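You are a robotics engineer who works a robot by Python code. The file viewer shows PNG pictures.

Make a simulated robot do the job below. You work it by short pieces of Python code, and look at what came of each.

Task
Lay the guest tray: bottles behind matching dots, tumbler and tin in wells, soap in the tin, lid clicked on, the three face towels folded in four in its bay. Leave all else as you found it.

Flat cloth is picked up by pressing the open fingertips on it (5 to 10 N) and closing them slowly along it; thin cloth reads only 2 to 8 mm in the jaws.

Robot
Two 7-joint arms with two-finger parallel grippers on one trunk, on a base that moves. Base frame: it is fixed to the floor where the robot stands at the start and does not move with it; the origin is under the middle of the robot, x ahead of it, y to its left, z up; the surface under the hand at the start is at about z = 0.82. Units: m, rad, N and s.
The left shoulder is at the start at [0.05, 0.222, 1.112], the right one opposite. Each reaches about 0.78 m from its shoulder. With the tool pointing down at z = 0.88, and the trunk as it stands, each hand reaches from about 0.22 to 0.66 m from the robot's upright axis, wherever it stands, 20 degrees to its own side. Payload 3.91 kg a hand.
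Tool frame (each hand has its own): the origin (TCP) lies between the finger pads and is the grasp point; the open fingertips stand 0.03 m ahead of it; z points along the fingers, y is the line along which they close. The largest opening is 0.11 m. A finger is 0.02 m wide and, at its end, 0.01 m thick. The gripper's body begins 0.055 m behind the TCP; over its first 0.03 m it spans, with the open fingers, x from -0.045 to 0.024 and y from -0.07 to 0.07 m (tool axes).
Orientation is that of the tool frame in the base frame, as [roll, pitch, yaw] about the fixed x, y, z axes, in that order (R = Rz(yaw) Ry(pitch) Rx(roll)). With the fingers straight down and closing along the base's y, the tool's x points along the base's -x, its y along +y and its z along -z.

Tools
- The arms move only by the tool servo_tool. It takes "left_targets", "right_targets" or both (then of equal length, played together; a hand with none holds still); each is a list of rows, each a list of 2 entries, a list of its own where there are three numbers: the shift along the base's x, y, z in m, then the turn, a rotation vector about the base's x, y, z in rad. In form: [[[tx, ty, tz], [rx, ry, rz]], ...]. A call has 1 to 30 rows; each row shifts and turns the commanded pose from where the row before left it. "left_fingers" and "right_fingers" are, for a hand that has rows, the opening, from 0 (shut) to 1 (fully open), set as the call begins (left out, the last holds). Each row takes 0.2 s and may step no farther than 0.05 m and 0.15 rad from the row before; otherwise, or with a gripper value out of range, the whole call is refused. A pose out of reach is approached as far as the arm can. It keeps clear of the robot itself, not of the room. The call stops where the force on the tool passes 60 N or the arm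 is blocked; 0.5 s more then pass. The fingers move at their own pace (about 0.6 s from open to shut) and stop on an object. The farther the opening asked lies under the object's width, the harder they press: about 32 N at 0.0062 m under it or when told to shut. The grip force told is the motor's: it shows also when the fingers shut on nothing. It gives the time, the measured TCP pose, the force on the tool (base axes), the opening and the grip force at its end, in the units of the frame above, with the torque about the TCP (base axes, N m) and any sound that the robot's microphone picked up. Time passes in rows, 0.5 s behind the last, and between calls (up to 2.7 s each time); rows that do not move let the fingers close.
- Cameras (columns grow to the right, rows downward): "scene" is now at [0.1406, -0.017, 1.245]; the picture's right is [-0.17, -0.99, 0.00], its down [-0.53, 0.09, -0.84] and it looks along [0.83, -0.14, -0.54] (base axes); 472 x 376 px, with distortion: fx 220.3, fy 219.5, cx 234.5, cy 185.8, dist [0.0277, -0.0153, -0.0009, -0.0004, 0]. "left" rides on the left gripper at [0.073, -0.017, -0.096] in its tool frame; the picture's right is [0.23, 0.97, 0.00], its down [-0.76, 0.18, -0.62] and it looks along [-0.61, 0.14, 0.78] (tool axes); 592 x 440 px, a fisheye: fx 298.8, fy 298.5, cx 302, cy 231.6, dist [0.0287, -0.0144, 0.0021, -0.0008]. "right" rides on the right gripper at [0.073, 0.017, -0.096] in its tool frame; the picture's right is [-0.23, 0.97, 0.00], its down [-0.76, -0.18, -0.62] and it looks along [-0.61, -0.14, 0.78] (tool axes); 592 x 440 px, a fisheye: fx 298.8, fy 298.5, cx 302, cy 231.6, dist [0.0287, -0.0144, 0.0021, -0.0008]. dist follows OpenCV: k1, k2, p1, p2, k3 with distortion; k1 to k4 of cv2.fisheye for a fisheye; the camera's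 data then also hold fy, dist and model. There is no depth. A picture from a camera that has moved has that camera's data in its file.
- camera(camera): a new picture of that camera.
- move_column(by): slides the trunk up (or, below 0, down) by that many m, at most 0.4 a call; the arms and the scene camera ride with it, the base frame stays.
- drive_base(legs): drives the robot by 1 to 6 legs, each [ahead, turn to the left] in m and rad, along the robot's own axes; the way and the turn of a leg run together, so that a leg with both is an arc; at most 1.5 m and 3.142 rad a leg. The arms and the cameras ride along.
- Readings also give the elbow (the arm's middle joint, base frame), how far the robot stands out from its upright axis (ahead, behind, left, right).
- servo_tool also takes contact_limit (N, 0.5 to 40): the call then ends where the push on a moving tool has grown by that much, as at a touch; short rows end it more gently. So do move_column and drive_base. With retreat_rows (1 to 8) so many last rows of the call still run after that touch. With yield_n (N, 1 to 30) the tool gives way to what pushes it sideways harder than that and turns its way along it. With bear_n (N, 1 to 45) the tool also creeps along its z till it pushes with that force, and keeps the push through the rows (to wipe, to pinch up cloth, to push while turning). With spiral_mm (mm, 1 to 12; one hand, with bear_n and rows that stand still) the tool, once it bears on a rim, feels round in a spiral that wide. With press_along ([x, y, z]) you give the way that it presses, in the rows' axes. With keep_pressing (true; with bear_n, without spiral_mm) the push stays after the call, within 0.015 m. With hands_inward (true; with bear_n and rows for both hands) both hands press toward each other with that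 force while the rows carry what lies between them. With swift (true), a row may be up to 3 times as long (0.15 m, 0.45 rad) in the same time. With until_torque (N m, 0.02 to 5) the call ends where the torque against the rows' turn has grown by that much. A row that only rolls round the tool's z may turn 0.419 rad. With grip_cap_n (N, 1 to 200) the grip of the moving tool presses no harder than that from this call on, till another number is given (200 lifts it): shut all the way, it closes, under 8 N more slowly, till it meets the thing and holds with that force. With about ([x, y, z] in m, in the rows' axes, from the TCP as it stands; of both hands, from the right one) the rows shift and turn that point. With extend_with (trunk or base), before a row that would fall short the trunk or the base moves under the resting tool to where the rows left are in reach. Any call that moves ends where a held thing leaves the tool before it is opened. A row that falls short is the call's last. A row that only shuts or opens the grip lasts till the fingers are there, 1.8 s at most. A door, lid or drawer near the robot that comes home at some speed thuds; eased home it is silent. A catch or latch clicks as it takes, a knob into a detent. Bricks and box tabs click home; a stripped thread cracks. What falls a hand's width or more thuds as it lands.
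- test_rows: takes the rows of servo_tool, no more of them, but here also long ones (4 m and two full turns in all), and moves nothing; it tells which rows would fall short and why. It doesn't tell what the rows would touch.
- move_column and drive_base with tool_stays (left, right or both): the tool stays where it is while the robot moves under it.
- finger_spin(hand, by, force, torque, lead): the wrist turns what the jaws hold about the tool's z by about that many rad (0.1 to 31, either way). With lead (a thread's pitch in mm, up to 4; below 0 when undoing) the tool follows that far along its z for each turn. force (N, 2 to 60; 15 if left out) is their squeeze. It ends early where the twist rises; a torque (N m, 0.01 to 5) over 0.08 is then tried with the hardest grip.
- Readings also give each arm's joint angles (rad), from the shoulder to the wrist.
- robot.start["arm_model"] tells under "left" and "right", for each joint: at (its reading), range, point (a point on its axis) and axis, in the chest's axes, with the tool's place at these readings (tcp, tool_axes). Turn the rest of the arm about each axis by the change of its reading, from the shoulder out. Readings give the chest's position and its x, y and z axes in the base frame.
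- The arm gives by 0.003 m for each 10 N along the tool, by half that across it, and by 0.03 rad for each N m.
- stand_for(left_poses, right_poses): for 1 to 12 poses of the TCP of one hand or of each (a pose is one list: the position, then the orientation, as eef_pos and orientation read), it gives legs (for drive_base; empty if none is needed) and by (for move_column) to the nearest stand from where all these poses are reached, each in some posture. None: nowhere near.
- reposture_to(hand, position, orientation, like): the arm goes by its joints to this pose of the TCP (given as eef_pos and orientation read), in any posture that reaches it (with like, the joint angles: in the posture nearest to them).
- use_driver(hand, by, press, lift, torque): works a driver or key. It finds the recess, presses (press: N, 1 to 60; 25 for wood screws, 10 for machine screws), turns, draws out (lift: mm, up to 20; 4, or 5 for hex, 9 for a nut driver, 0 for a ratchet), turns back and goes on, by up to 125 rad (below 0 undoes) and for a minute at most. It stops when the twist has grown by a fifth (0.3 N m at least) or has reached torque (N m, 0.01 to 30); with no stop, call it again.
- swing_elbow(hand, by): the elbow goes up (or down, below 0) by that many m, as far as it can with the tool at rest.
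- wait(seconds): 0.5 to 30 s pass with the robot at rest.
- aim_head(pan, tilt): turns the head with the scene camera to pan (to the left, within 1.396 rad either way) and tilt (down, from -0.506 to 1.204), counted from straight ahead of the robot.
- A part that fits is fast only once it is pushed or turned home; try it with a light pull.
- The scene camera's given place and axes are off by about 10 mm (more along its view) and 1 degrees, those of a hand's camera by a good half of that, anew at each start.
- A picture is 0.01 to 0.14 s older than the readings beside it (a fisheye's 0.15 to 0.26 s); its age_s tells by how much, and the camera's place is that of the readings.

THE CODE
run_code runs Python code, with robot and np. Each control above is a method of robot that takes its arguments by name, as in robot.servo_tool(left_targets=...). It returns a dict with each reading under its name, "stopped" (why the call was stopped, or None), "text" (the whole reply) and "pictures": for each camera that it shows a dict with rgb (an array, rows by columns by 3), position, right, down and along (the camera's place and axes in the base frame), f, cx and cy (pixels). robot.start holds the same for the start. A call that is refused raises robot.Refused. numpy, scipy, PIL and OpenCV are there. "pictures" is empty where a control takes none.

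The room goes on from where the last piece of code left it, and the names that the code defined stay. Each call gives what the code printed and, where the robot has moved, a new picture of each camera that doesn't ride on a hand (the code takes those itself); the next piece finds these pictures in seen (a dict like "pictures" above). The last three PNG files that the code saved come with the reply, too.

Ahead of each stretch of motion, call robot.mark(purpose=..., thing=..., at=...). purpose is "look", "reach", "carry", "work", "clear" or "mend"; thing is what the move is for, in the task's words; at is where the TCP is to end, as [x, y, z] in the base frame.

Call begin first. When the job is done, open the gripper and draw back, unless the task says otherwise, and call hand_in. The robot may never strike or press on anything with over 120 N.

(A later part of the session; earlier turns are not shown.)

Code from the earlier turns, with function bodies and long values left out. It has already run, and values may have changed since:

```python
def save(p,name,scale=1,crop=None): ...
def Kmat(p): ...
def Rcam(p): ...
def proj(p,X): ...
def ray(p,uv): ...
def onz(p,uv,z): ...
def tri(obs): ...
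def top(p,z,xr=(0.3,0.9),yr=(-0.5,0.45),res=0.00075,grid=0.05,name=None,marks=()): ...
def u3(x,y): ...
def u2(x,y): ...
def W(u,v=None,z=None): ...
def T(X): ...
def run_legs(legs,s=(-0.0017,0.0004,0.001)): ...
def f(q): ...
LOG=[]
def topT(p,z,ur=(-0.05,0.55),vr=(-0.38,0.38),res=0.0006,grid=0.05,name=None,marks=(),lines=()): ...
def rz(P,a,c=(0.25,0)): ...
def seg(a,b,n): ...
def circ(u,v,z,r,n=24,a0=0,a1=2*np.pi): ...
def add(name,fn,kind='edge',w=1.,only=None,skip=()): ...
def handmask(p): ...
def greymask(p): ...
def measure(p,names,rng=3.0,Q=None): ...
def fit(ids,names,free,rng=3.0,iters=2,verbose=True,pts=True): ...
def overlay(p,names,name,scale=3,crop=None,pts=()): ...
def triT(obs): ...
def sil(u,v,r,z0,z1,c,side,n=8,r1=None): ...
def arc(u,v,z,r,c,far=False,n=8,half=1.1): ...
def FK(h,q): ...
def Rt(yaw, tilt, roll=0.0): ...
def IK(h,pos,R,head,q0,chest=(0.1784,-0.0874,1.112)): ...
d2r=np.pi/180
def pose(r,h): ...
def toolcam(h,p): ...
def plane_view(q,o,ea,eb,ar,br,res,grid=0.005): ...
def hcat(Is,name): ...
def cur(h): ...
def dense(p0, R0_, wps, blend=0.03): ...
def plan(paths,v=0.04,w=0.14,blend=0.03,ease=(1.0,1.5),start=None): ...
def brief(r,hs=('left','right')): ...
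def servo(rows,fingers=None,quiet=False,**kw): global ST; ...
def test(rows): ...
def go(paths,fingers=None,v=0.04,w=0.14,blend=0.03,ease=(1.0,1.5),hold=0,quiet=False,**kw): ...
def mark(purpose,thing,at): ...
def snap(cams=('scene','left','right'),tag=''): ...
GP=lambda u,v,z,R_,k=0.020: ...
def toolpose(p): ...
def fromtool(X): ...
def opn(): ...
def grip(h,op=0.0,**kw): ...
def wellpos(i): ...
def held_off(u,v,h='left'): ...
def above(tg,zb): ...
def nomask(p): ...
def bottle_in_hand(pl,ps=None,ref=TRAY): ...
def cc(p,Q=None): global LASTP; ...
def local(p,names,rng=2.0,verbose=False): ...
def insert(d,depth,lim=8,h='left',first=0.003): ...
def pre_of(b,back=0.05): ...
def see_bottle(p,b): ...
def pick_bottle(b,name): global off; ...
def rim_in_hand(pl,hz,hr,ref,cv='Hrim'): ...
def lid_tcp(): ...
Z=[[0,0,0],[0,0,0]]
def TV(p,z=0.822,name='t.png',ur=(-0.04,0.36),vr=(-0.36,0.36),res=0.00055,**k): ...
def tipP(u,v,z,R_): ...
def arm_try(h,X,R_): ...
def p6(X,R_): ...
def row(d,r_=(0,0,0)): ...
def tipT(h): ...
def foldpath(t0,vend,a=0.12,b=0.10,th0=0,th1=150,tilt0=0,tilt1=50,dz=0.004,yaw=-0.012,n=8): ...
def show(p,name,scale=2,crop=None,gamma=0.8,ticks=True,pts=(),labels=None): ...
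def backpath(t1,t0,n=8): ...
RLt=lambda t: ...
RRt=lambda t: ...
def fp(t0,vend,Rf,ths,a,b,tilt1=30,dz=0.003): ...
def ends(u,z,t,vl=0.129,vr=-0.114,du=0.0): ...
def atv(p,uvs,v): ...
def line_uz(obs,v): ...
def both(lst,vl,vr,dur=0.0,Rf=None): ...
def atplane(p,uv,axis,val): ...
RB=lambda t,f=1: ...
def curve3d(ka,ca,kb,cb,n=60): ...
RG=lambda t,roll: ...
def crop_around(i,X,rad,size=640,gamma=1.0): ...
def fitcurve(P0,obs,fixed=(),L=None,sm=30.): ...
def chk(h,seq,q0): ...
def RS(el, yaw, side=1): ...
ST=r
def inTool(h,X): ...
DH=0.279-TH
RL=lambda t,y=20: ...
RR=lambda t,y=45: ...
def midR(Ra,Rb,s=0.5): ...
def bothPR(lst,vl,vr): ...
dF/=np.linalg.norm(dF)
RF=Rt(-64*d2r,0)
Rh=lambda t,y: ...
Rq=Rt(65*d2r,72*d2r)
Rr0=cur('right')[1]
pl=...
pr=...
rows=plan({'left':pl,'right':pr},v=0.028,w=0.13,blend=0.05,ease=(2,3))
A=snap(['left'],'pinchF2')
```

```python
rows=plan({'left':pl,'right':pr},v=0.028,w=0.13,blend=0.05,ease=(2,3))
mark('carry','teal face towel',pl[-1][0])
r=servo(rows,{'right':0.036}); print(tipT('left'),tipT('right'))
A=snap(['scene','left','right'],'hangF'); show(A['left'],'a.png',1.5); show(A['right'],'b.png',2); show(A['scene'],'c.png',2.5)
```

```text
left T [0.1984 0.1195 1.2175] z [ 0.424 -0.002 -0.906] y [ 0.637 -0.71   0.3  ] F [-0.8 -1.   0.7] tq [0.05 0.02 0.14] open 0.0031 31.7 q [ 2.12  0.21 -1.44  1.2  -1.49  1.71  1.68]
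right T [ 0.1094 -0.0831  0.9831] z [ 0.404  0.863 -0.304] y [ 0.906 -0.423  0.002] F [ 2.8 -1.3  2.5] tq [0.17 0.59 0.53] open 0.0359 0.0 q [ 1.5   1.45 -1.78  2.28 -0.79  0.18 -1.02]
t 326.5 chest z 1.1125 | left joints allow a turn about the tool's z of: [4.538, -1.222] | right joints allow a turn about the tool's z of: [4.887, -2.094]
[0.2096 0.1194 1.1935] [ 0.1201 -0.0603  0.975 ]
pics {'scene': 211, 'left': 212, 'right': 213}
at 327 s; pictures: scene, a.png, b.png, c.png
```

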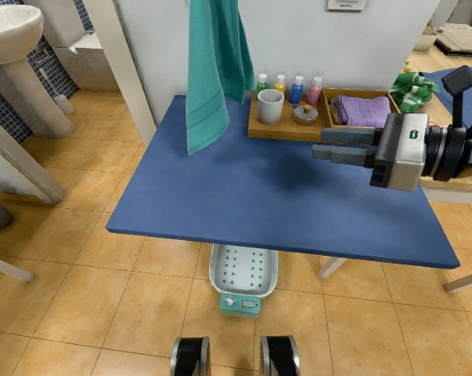

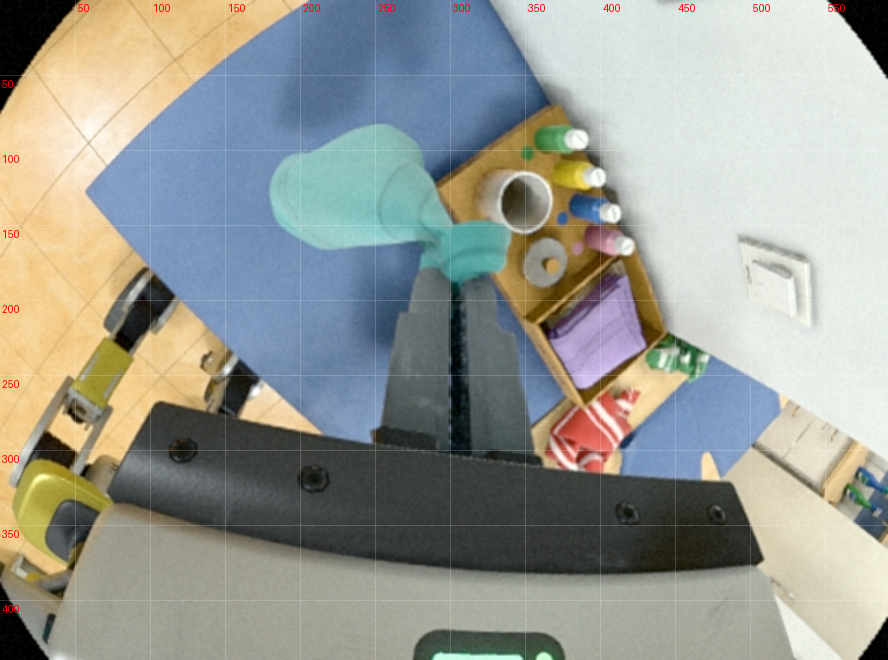

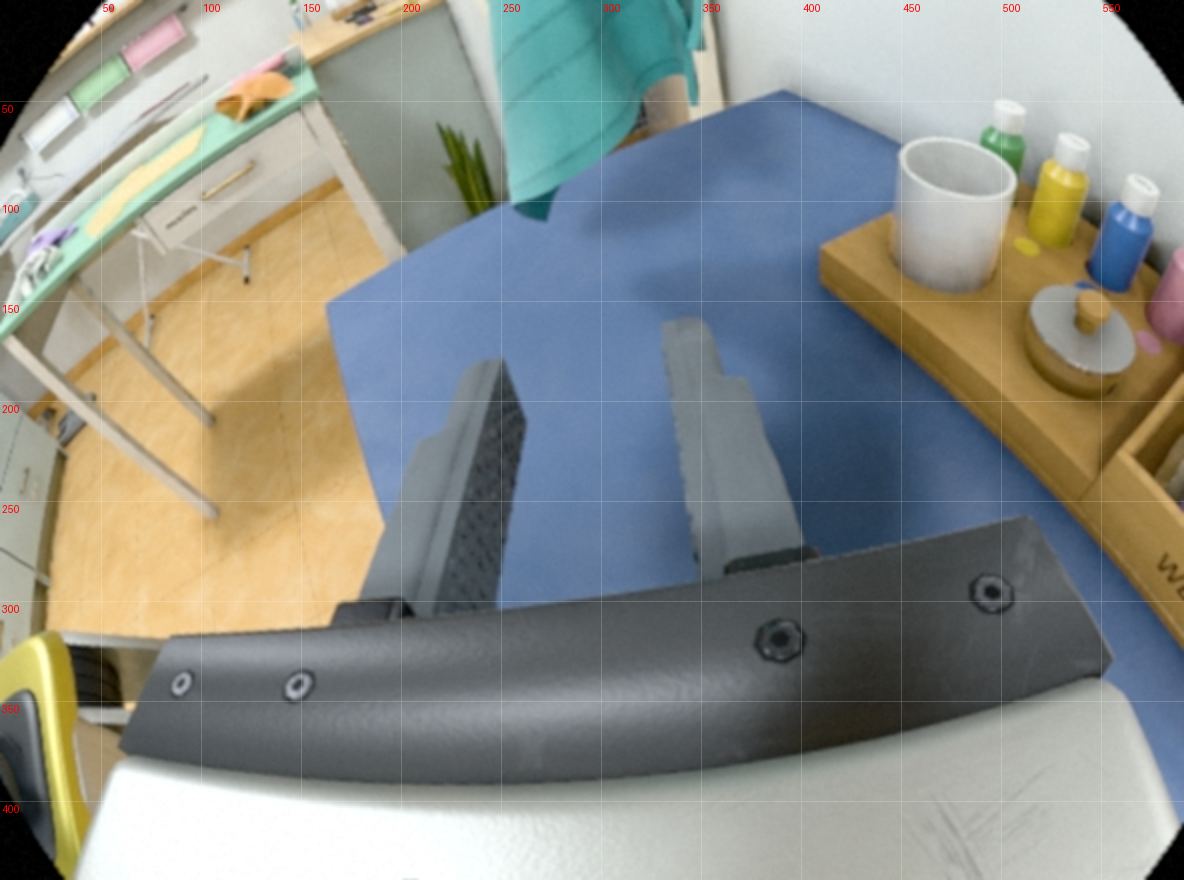

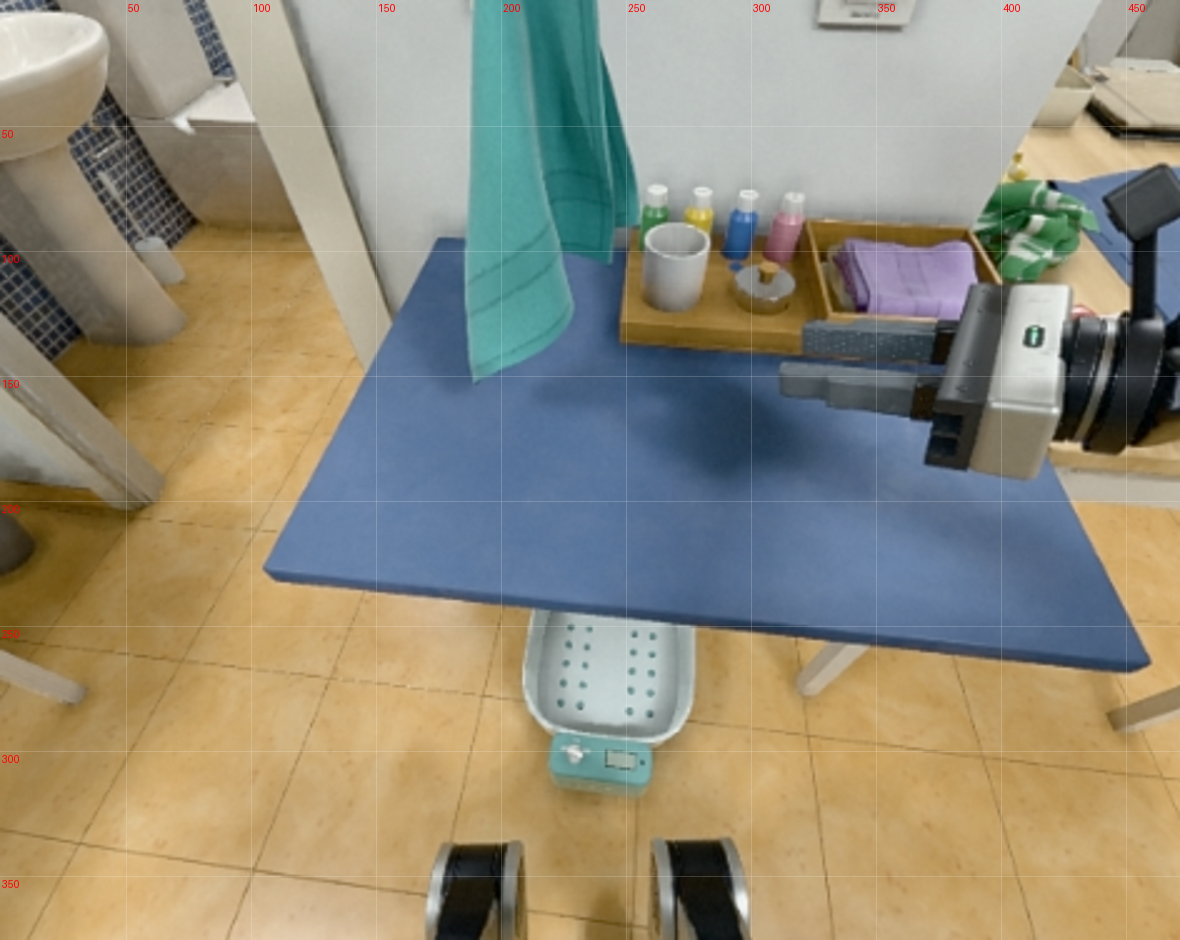

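```python
r=robot.wait(seconds=3); ST=r
A=snap(['scene','left','right'],'hangF2')
hcat([show(A['scene'],None,6,crop=(175,0,275,165),gamma=0.7),show(A['right'],None,7,crop=(235,0,375,125),gamma=0.7)],'a.png'); show(A['left'],'b.png',5,crop=(170,60,360,220),gamma=1.2)
```

```text
pics {'scene': 214, 'left': 215, 'right': 216}
at 332 s; pictures: scene, a.png, b.png
```

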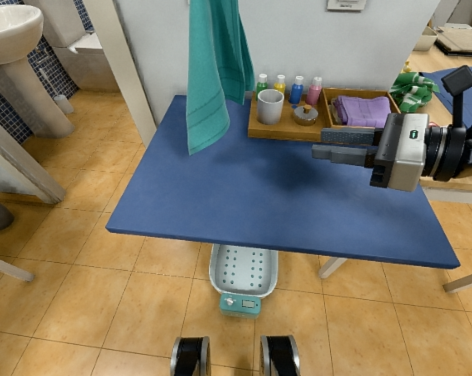

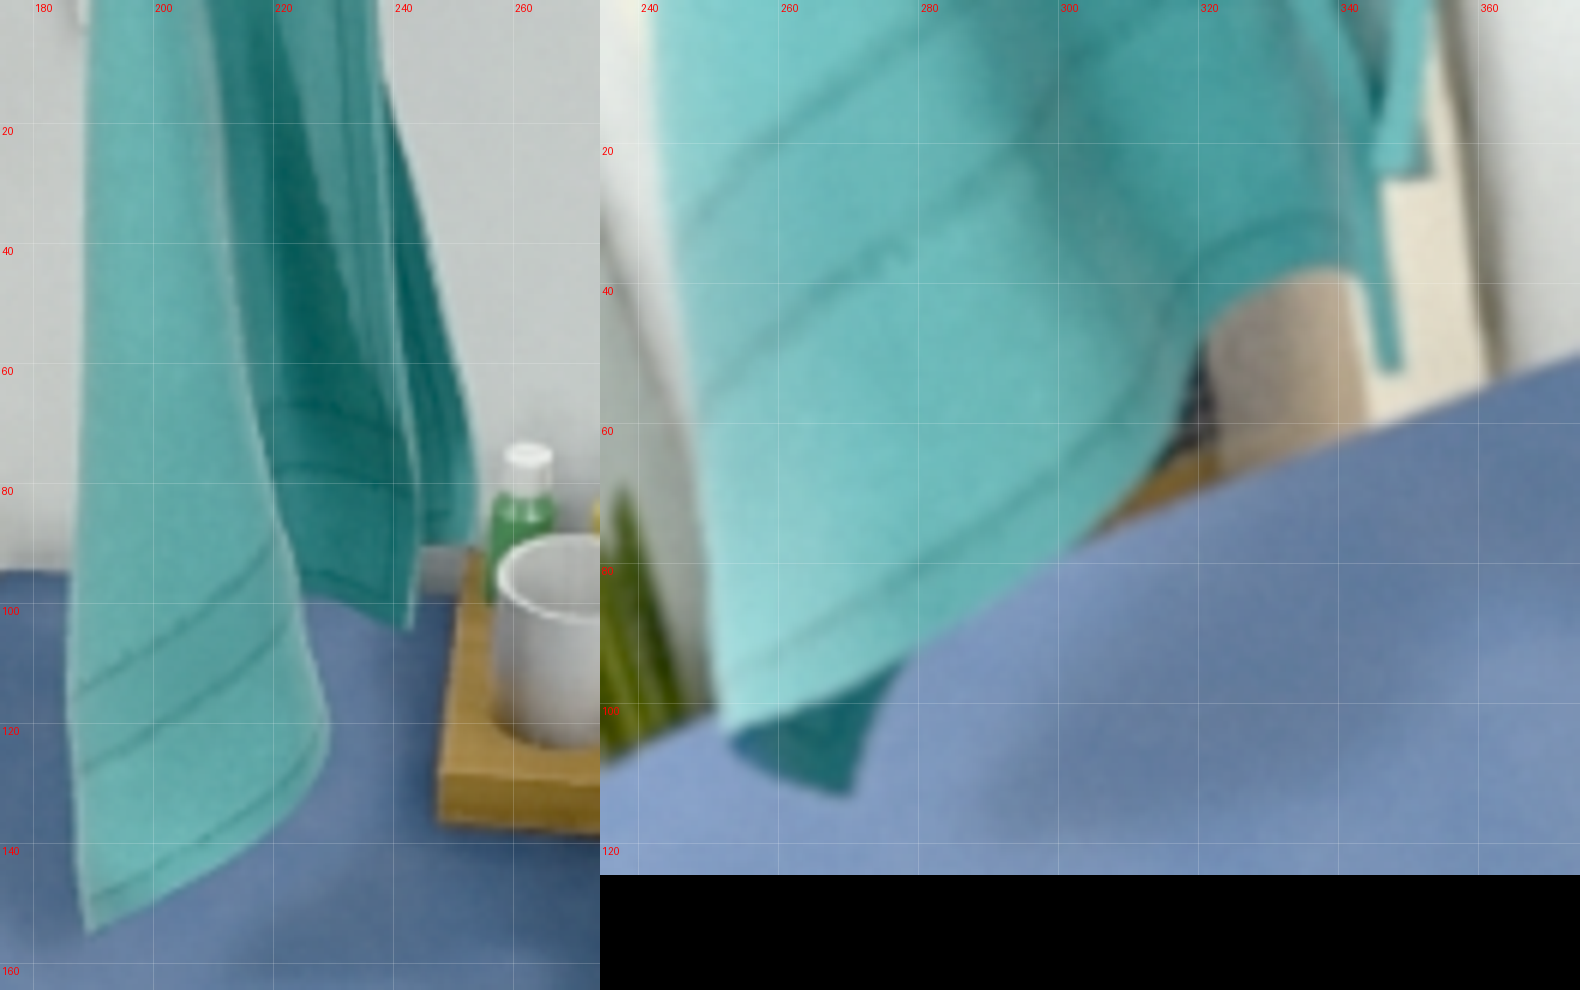

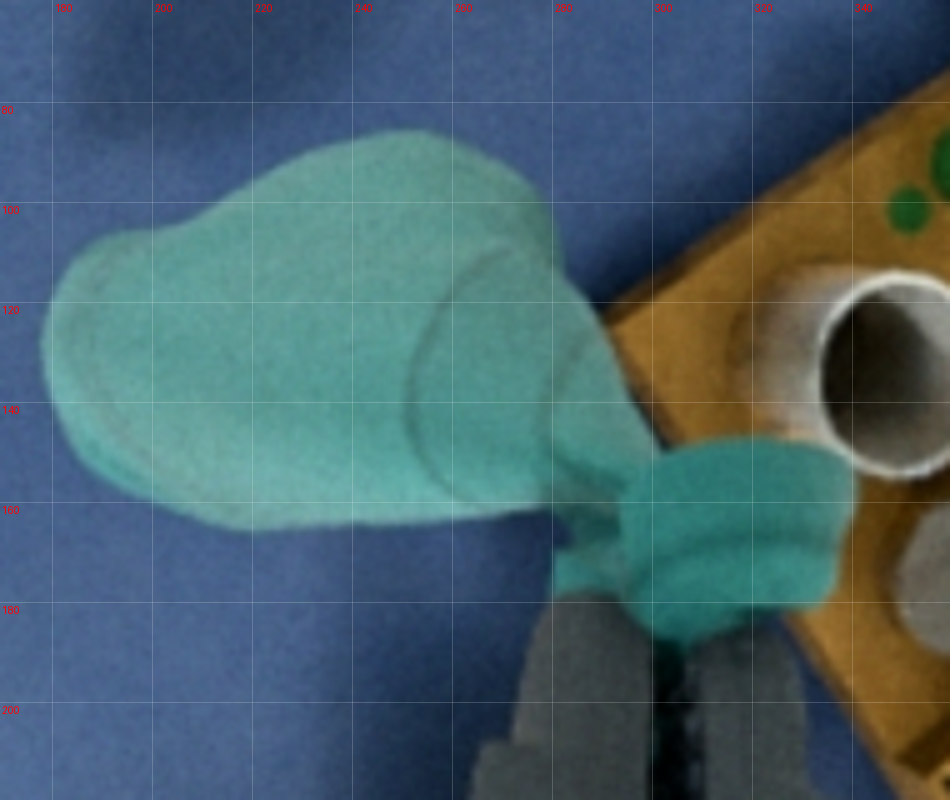

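```python
print('G',triT([(214,(242.7,104.3)),(216,(347.5,53))]))
print('E',triT([(214,(252.5,90)),(216,(346.5,25))]))
print('FG');print(curve3d(216,[(347,48),(345,35),(342,20),(338,8),(335,1)],214,[(243,104),(244,90),(243.5,75),(241,55),(239,35)]).round(4))
print('GH');print(curve3d(216,[(344,42),(340,38),(333,38),(324,43),(320,50),(315,65),(300,79),(275,96),(253,104)],214,[(242,104),(232,99.5),(225,98),(224,99),(227,112),(229.5,122),(222,135),(205,146),(189,155)]).round(4))
print('FE');print(curve3d(216,[(347,22),(349,12),(351,2)],214,[(253,89),(254,78),(252,62),(247,43)]).round(4))
print(T(cc(LOG[216])['position']))
print(atplane(LOG[214],np.array([[242,104],[232,99.5],[225,98],[244,90],[243.5,75]]),0,0.2))
```

```text
G (array([0.2437, 0.0721, 0.9612]), [[0.0, 0.2], [0.1, -0.4]])
E (array([0.2355, 0.0539, 0.9964]), [[-0.0, 0.5], [0.3, -1.0]])
FG
[[0.2434 0.0714 0.9665 0.1   ]
 [0.2429 0.071  0.9796 0.1   ]
 [0.2424 0.0706 0.9951 0.1   ]
 [0.2406 0.0712 1.0064 0.1   ]
 [0.2395 0.0716 1.0138 0.2   ]]
GH
[[0.2676 0.1135 0.9534 0.    ]
 [0.257  0.1029 0.9643 0.    ]
 [0.2447 0.0955 0.9704 0.1   ]
 [0.2244 0.0777 0.9763 0.    ]
 [0.2334 0.1055 0.9583 0.1   ]
 [0.2222 0.1005 0.9474 0.3   ]
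 [0.2019 0.0995 0.9387 0.5   ]
 [0.1785 0.121  0.9212 0.1   ]
 [0.1604 0.1566 0.9043 0.1   ]]
FE
[[0.2357 0.0532 0.9988 0.3   ]
 [0.2388 0.053  1.0064 0.    ]
 [0.242  0.0529 1.0143 0.1   ]]
[ 0.0987 -0.1551  1.0793]
[[0.2    0.0708 0.9891]
 [0.2    0.0891 0.9969]
 [0.2    0.1018 0.999 ]
 [0.2    0.068  1.0158]
 [0.2    0.0697 1.0412]]
at 332 s; pictures: none, as the robot has not moved
```

```python
yawG=63*d2r; dG=np.array([np.cos(yawG),np.sin(yawG),0]); mG=np.array([-np.sin(yawG),np.cos(yawG),0]); EG=np.array([0.2432,0.0712,0.973])
RGr=Rt(yawG,86*d2r); c=EG-0.022*dG; P=tipP(*c,RGr)
Rm=midR(cur('right')[1],RGr,0.8)
rows=plan({'right':[(tipP(*(c-0.04*dG),Rm),Rm),(P,RGr)]},v=0.025,w=0.1,ease=(1,3))
if 'every row' in test(rows)['text']:
    mark('reach','teal face towel',P)
    r=servo(rows,{'right':0.03}); print(tipT('right'),c,T(np.array(ST['right_elbow'])))
    A=snap(['scene','right'],'preG')
    hcat([show(A['right'],None,3,crop=(170,0,440,300),gamma=0.7,pts=[(0.2437,0.072,0.961)]),show(A['scene'],None,5,crop=(175,0,335,180),gamma=0.7)],'a.png')
```

```text
test 9 rows: every row is in reach
right T [0.222  0.0282 0.9743] z [ 0.45   0.89  -0.075] y [ 0.892 -0.451  0.003] F [ 1.4 -1.8  4.3] tq [-0.18  0.6   0.43] open 0.0299 0.1 q [ 1.03  0.87 -1.29  1.82 -0.64  0.08 -1.31]
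t 334.6 chest z 1.1125 | right joints allow a turn about the tool's z of: [6.109, -2.269]
[0.2339 0.0518 0.9723] [0.2332 0.0516 0.973 ] [-0.0277 -0.3773  1.011 ]
pics {'scene': 217, 'right': 218}
at 335 s; pictures: scene, a.png
```

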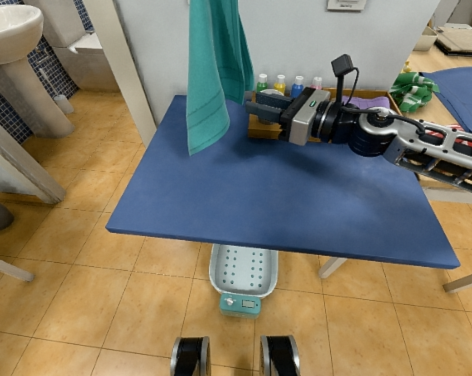

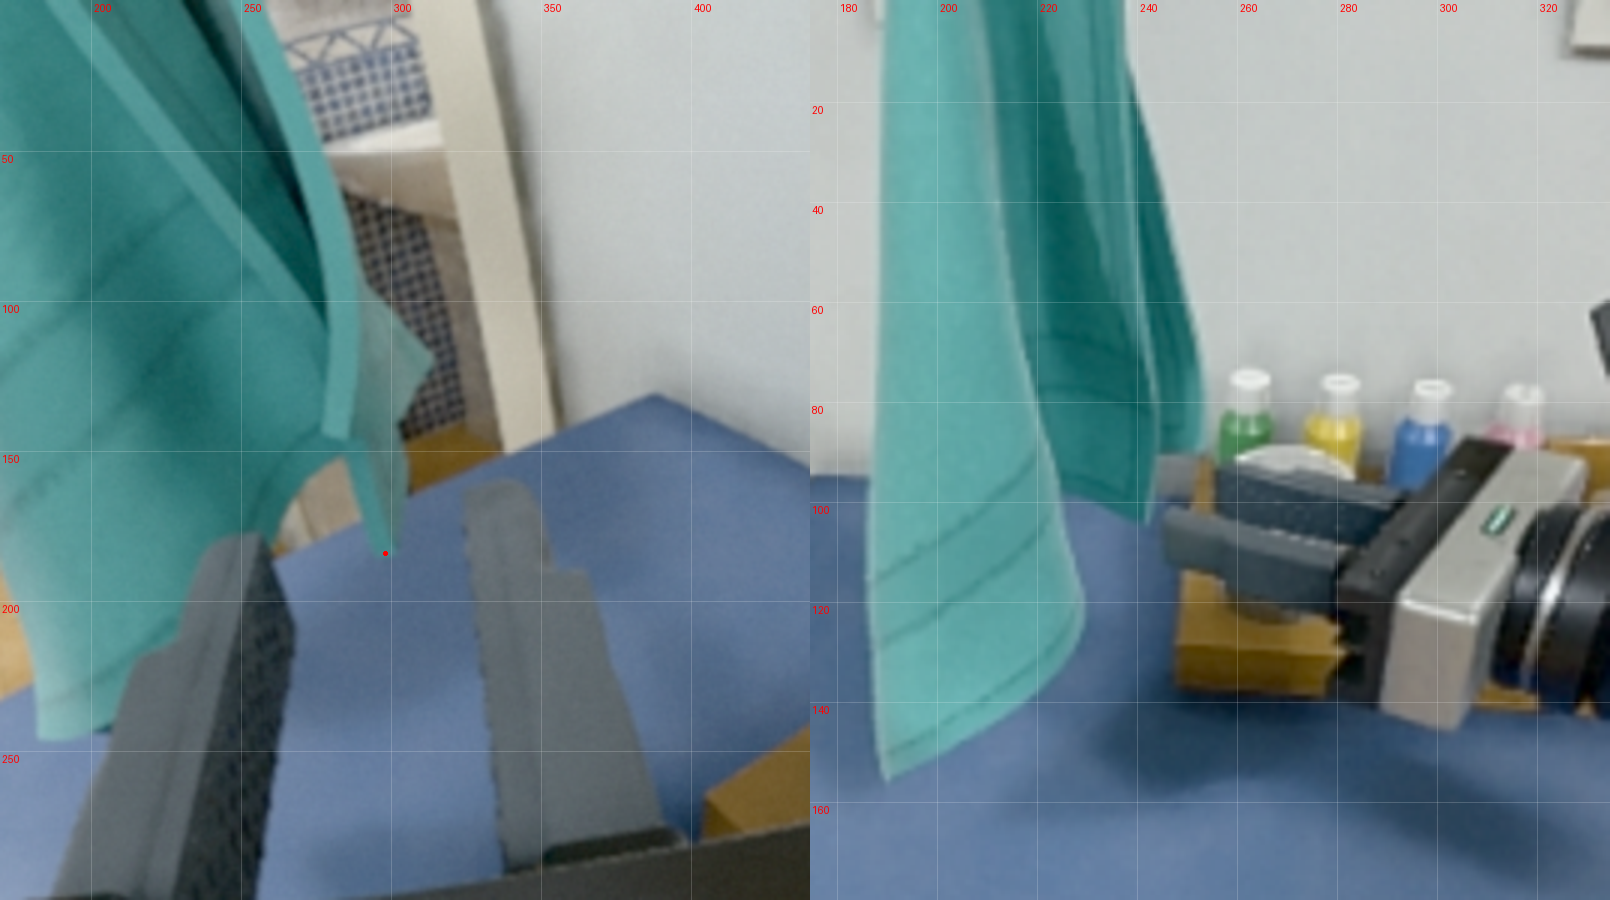

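```python
c=EG+0.019*dG-0.001*mG; P=tipP(*c,RGr)
mark('reach','teal face towel',P)
r=go({'right':[(P,RGr)]},v=0.013,ease=(1,2)); print(tipT('right'),c)
A=snap(['scene','right'],'inG')
hcat([show(A['right'],None,3,crop=(170,0,440,300),gamma=0.7,pts=[(0.2437,0.072,0.961)]),show(A['scene'],None,5,crop=(175,0,335,180),gamma=0.7)],'a.png')
```

```text
right T [0.2404 0.0647 0.975 ] z [ 0.457  0.887 -0.067] y [ 0.889 -0.458 -0.001] F [ 1.3 -1.1  2.2] tq [0.13 0.46 0.31] open 0.0299 0.0 q [ 1.1   0.74 -1.35  1.72 -0.64  0.03 -1.28]
t 336.2 chest z 1.1125 | right joints allow a turn about the tool's z of: [6.283, -2.443]
[0.2525 0.0882 0.9732] [0.2527 0.0877 0.973 ]
pics {'scene': 219, 'right': 220}
at 336 s; pictures: scene, a.png
```

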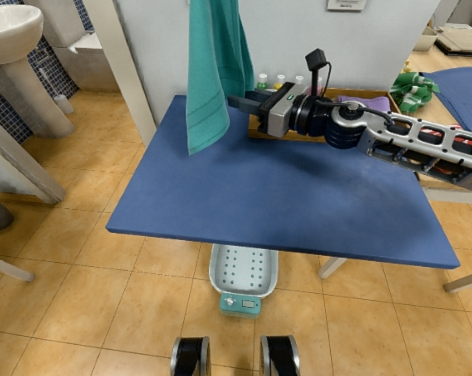

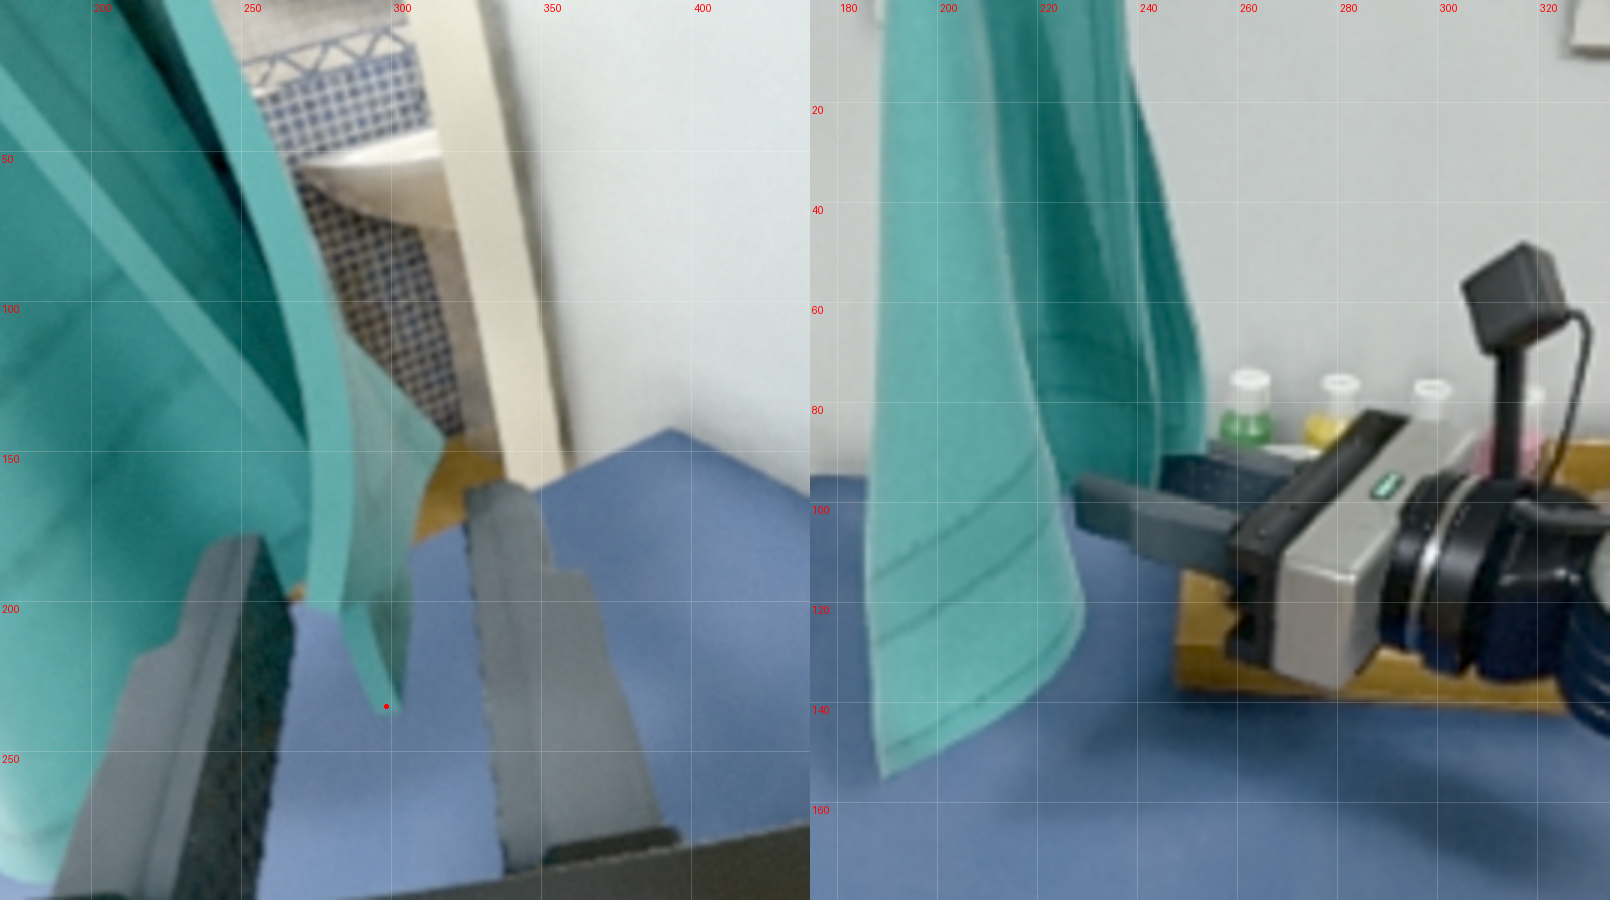

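```python
e,err=triT([(218,(281,145)),(220,(277,203))]); eT=inTool('right',e); print(e,err,eT)
g,err=triT([(218,(298,184)),(220,(298,237))]); print(g,err,inTool('right',g))
if eT[0]>0.014:
    r=grip('right',0.0,grip_cap_n=31)
    A=snap(['scene','right'],'gripG')
    hcat([show(A['right'],None,3,crop=(170,0,440,300),gamma=0.7),show(A['scene'],None,5,crop=(175,0,335,180),gamma=0.7)],'a.png')
```

```text
[0.2343 0.0505 0.9974] [[0.5, 0.0], [-0.7, -0.0]] [ 0.0213  0.0011 -0.0434]
[0.2422 0.0677 0.9639] [[-0.2, 0.0], [0.2, -0.0]] [-0.0108  0.0002 -0.0223]
right T [0.2404 0.0646 0.975 ] z [ 0.457  0.887 -0.067] y [ 0.889 -0.458 -0.002] F [ 1.3 -1.1  2.2] tq [0.15 0.51 0.3 ] open 0.0042 31.7 q [ 1.1   0.74 -1.35  1.72 -0.64  0.03 -1.28]
t 336.8 chest z 1.1125 | right joints allow a turn about the tool's z of: [6.283, -2.443]
pics {'scene': 221, 'right': 222}
at 337 s; pictures: scene, a.png
```

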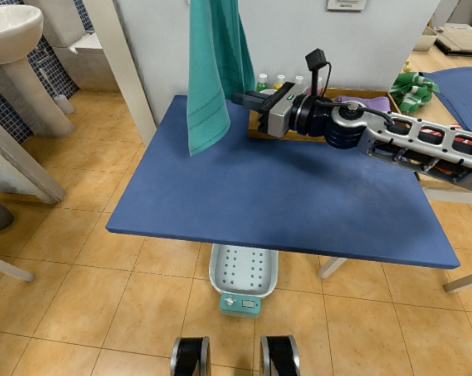

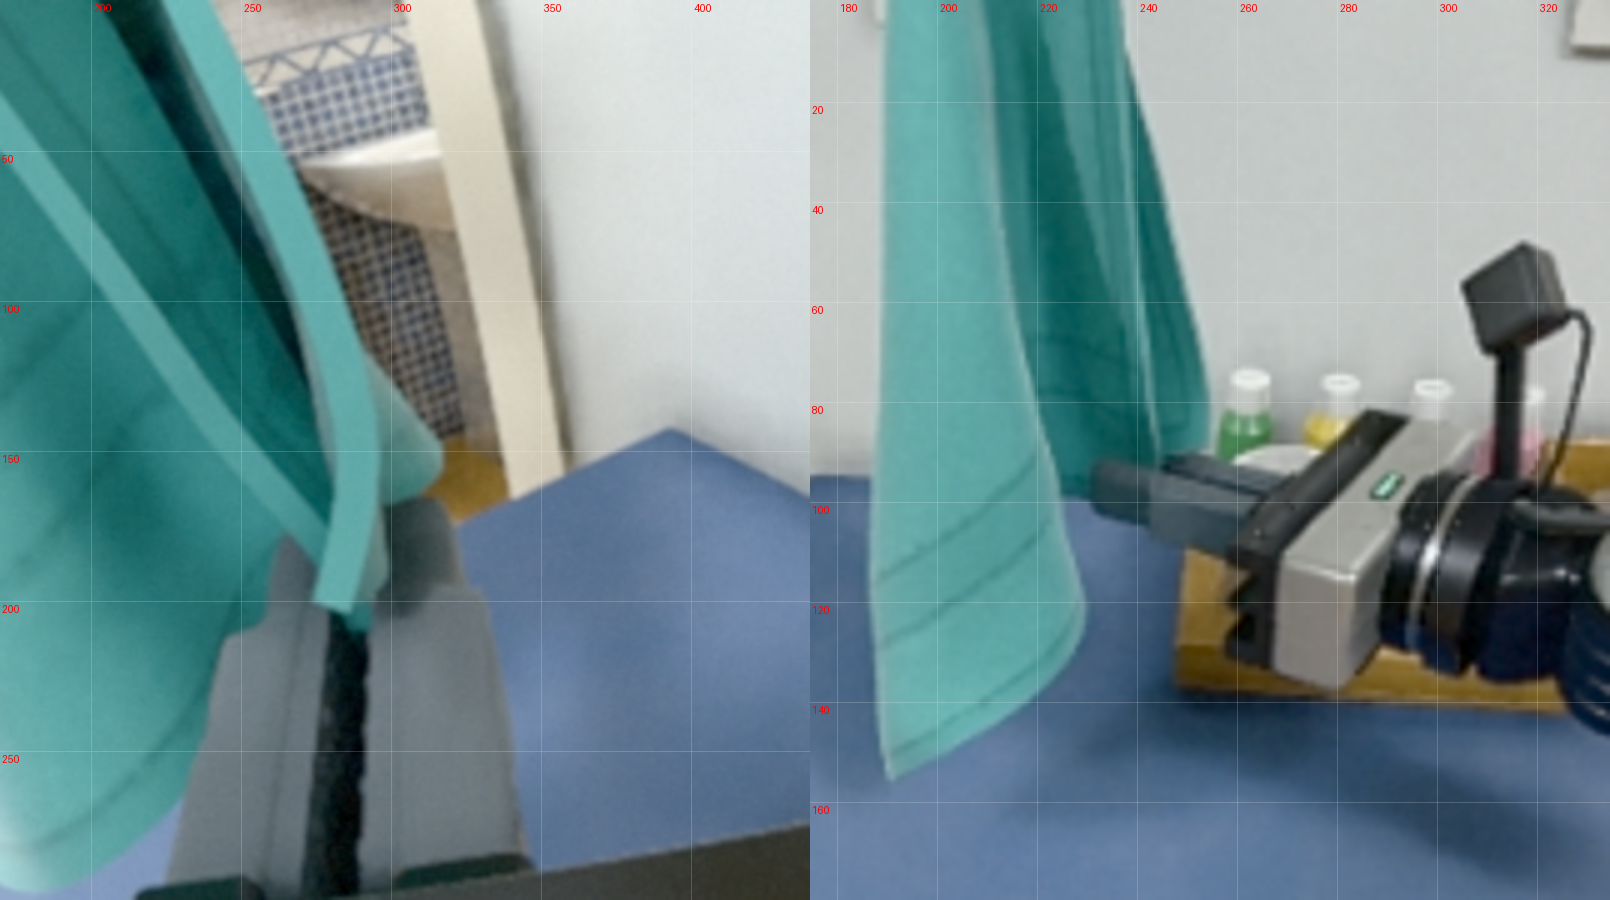

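```python
RQ=lambda t,y=0: Rt(y*d2r,t*d2r,-90*d2r)
Rl1=Rh(14,45); Rr1=RQ(14,15)
Rlm=midR(cur('left')[1],Rl1); Rrm=midR(cur('right')[1],Rr1)
pl=[(tipP(0.13,0.11,1.165,Rlm),Rlm),(tipP(0.035,0.09,1.112,Rl1),Rl1)]
pr=[(tipP(0.16,-0.04,1.02,Rrm),Rrm),(tipP(0.035,-0.13,1.112,Rr1),Rr1)]
rows=plan({'left':pl,'right':pr},v=0.022,w=0.11,blend=0.05,ease=(3,3))
if 'every row' in test(rows)['text']:
    mark('carry','teal face towel',pr[-1][0])
    r=servo(rows); print(tipT('left'),tipT('right'))
    A=snap(['scene','left','right'],'hangT'); show(A['left'],'a.png',1.5); show(A['right'],'b.png',1.5); show(A['scene'],'c.png',2.5)
```

```text
test 19 rows: every row is in reach
left T [0.0291 0.0901 1.1384] z [ 0.234 -0.005 -0.972] y [ 0.69  -0.703  0.169] F [ 0.5 -2.6 -0.6] tq [-0.05 -0.09  0.16] open 0.0031 32.1 q [ 2.09  0.35 -1.36  1.87 -1.22  1.74  2.26]
right T [ 0.0288 -0.1317  1.1379] z [ 0.231  0.06  -0.971] y [0.938 0.251 0.238] F [ 0.4  0.6 -0.7] tq [ 0.4   0.33 -0.11] open 0.0039 31.9 q [ 2.74  0.96 -2.04  2.19 -0.96  1.54 -0.61]
t 342.3 chest z 1.1123 | left joints allow a turn about the tool's z of: [5.236, -1.047] | right joints allow a turn about the tool's z of: [3.665, -2.443]
[0.0353 0.09   1.1126] [ 0.035  -0.1301  1.1122]
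pics {'scene': 223, 'left': 224, 'right': 225}
at 343 s; pictures: scene, a.png, b.png, c.png
```

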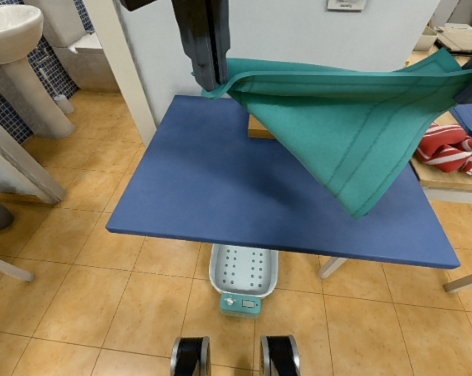

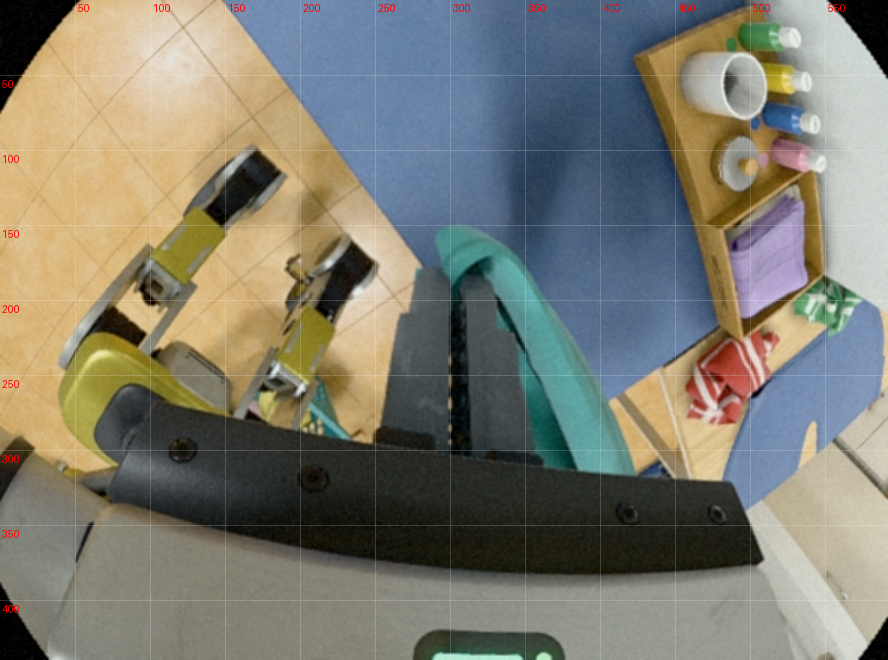

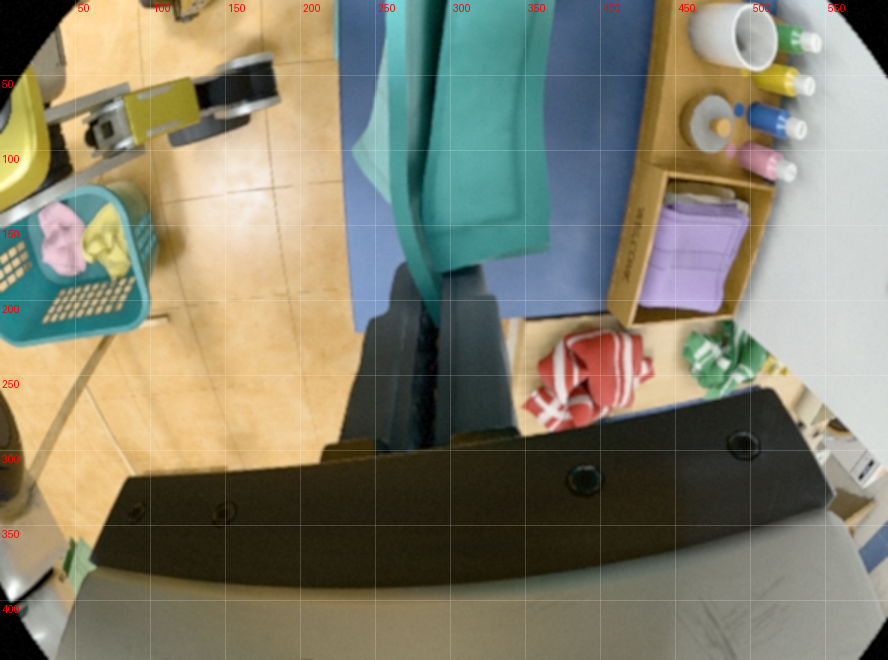

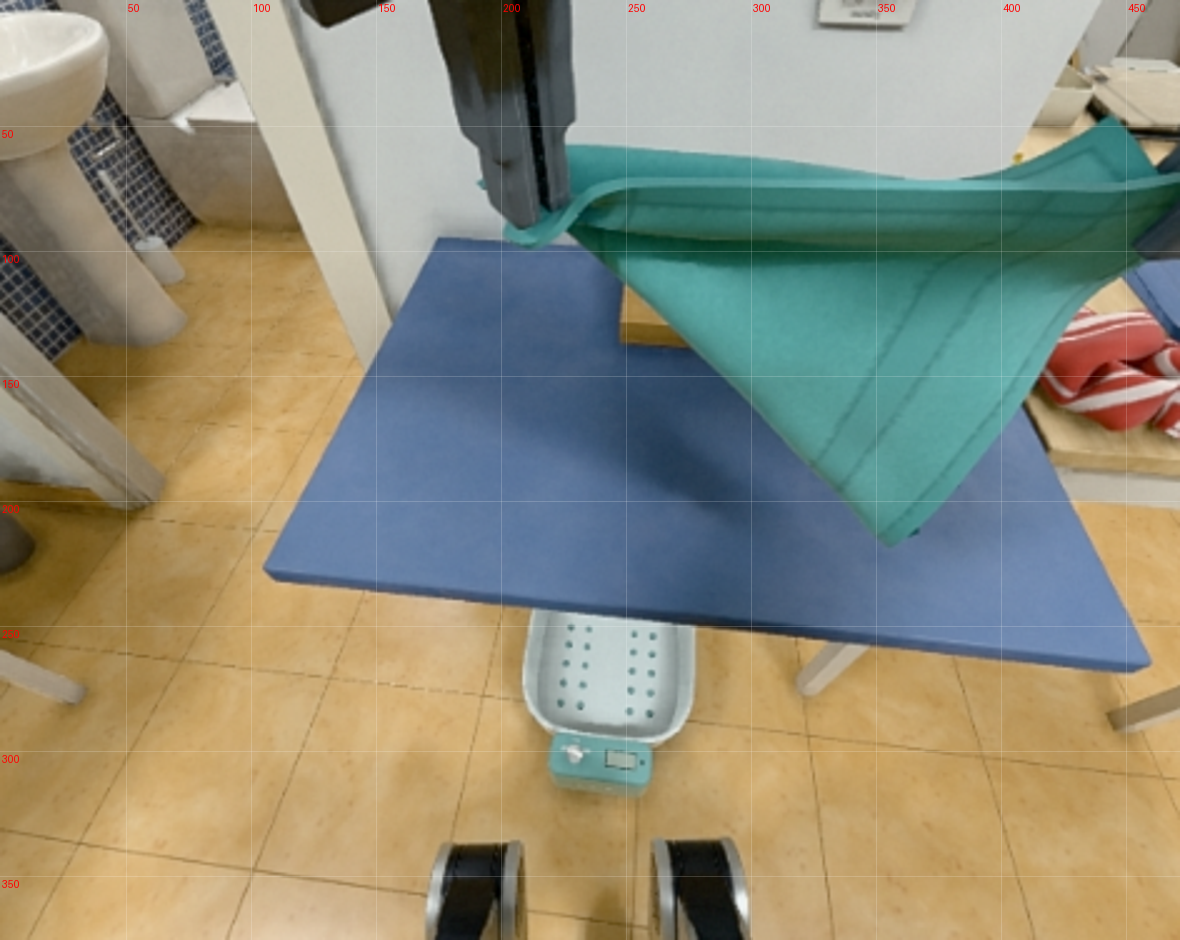

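```python
off=np.array([-0.06,-0.05,0])
Rl1=Rh(25,45); Rr1=RGr
Rlm=midR(cur('left')[1],Rl1); Rrm=midR(cur('right')[1],Rr1)
pl=[(tipP(0.095,0.08,1.165,Rlm),Rlm),(tipP(*(np.array([0.2096,0.1194,1.1935])+off),Rl1),Rl1)]
pr=[(tipP(0.125,-0.07,1.02,Rrm),Rrm),(tipP(*(np.array([0.2525,0.0882,0.9732])+off),Rr1),Rr1)]
rows=plan({'left':pl,'right':pr},v=0.024,w=0.12,blend=0.05,ease=(2,3))
if 'every row' in test(rows)['text']:
    mark('mend','teal face towel',pr[-1][0])
    r=servo(rows); print(tipT('left'),tipT('right'))
    A=snap(['scene','right'],'back1')
    hcat([show(A['right'],None,3,crop=(170,0,440,300),gamma=0.7),show(A['scene'],None,5,crop=(195,0,355,180),gamma=0.7)],'a.png')
```

```text
test 16 rows: every row is in reach
left T [0.1379 0.0701 1.2172] z [ 0.429  0.002 -0.903] y [ 0.637 -0.71   0.301] F [-1.5 -0.4 -0.6] tq [-0.03 -0.07  0.03] open 0.0031 31.9 q [ 2.17  0.18 -1.4   1.39 -1.44  1.75  1.92]
right T [0.1804 0.0138 0.9752] z [ 0.456  0.887 -0.068] y [ 0.889 -0.458 -0.002] F [ 1.4 -1.2  4.3] tq [-0.15  0.51  0.4 ] open 0.0034 31.8 q [ 0.98  0.99 -1.3   2.   -1.03 -0.01 -0.92]
t 346.3 chest z 1.1124 | left joints allow a turn about the tool's z of: [4.887, -1.047] | right joints allow a turn about the tool's z of: [6.283, -3.84]
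[0.1493 0.0701 1.1933] [0.1925 0.0373 0.9734]
pics {'scene': 226, 'right': 227}
at 347 s; pictures: scene, a.png
```

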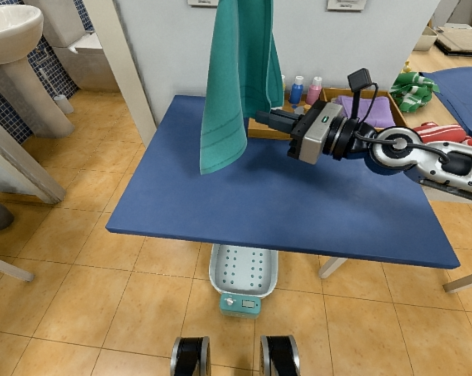

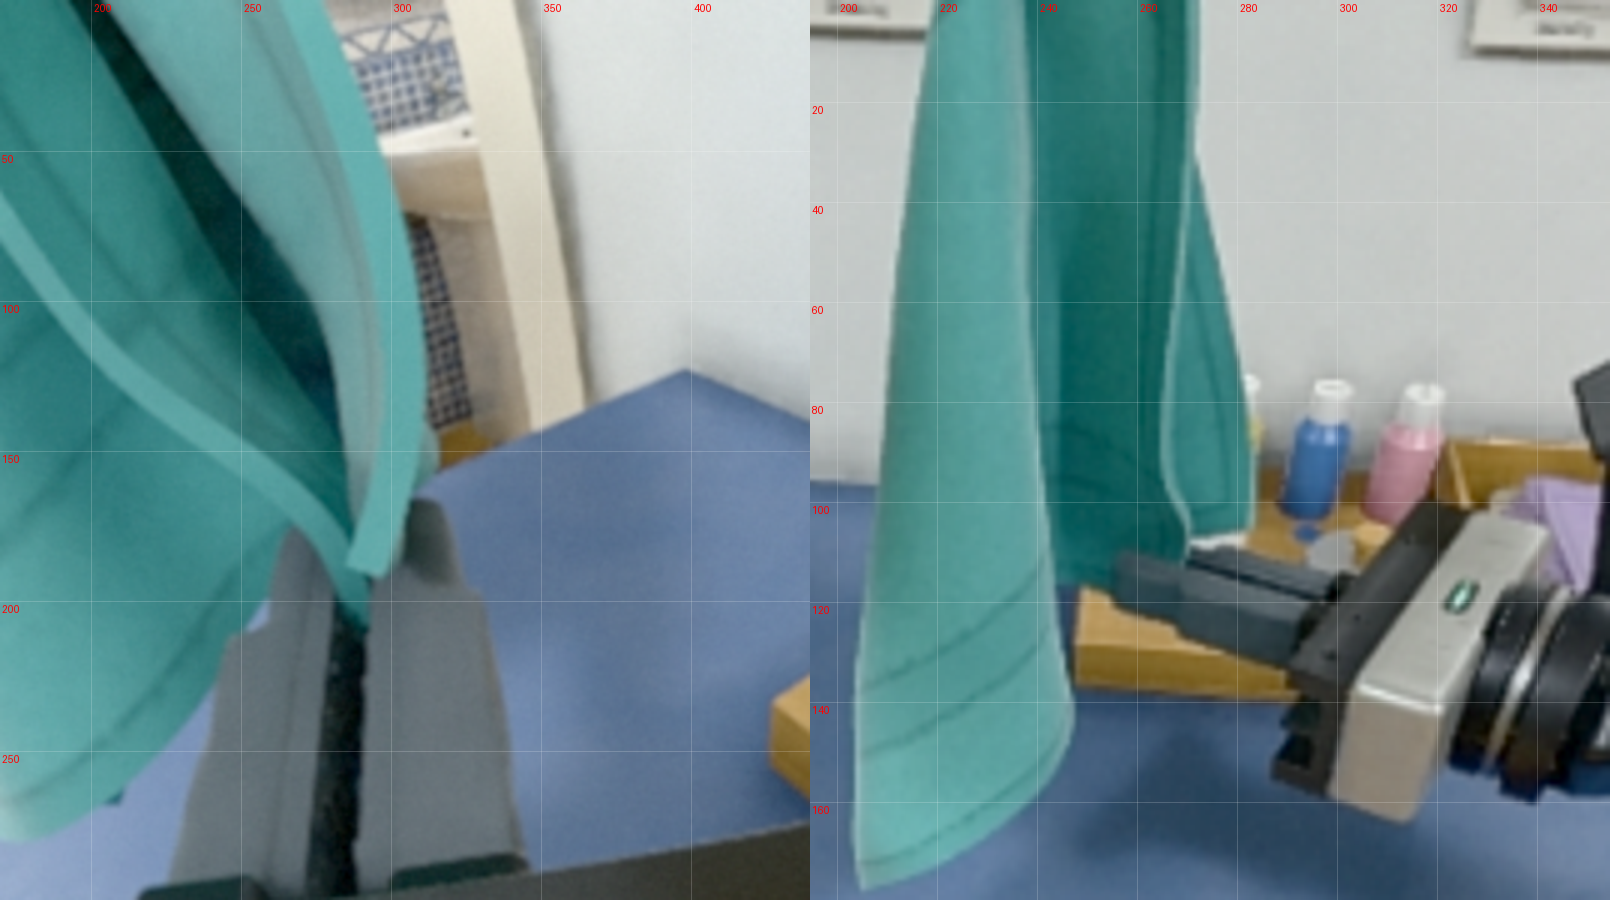

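```python
r=servo({'right':[Z,Z,Z]},{'right':0.03})
A=snap(['scene','right','left'],'back2')
hcat([show(A['right'],None,3,crop=(170,0,440,300),gamma=0.7),show(A['scene'],None,5,crop=(195,0,355,180),gamma=0.7)],'a.png'); hcat([show(LOG[215],None,4,crop=(170,60,360,220),gamma=1.0),show(A['left'],None,4,crop=(170,60,360,220),gamma=1.0)],'b.png')
```

```text
right T [0.1802 0.0139 0.9749] z [ 0.458  0.886 -0.068] y [ 0.888 -0.459 -0.003] F [ 1.2 -1.1  4.2] tq [-0.2   0.61  0.33] open 0.0304 0.0 q [ 0.98  0.99 -1.3   2.   -1.03 -0.01 -0.92]
t 350.3 chest z 1.1124 | right joints allow a turn about the tool's z of: [6.283, -3.84]
pics {'scene': 228, 'right': 229, 'left': 230}
at 351 s; pictures: scene, a.png, b.png
```

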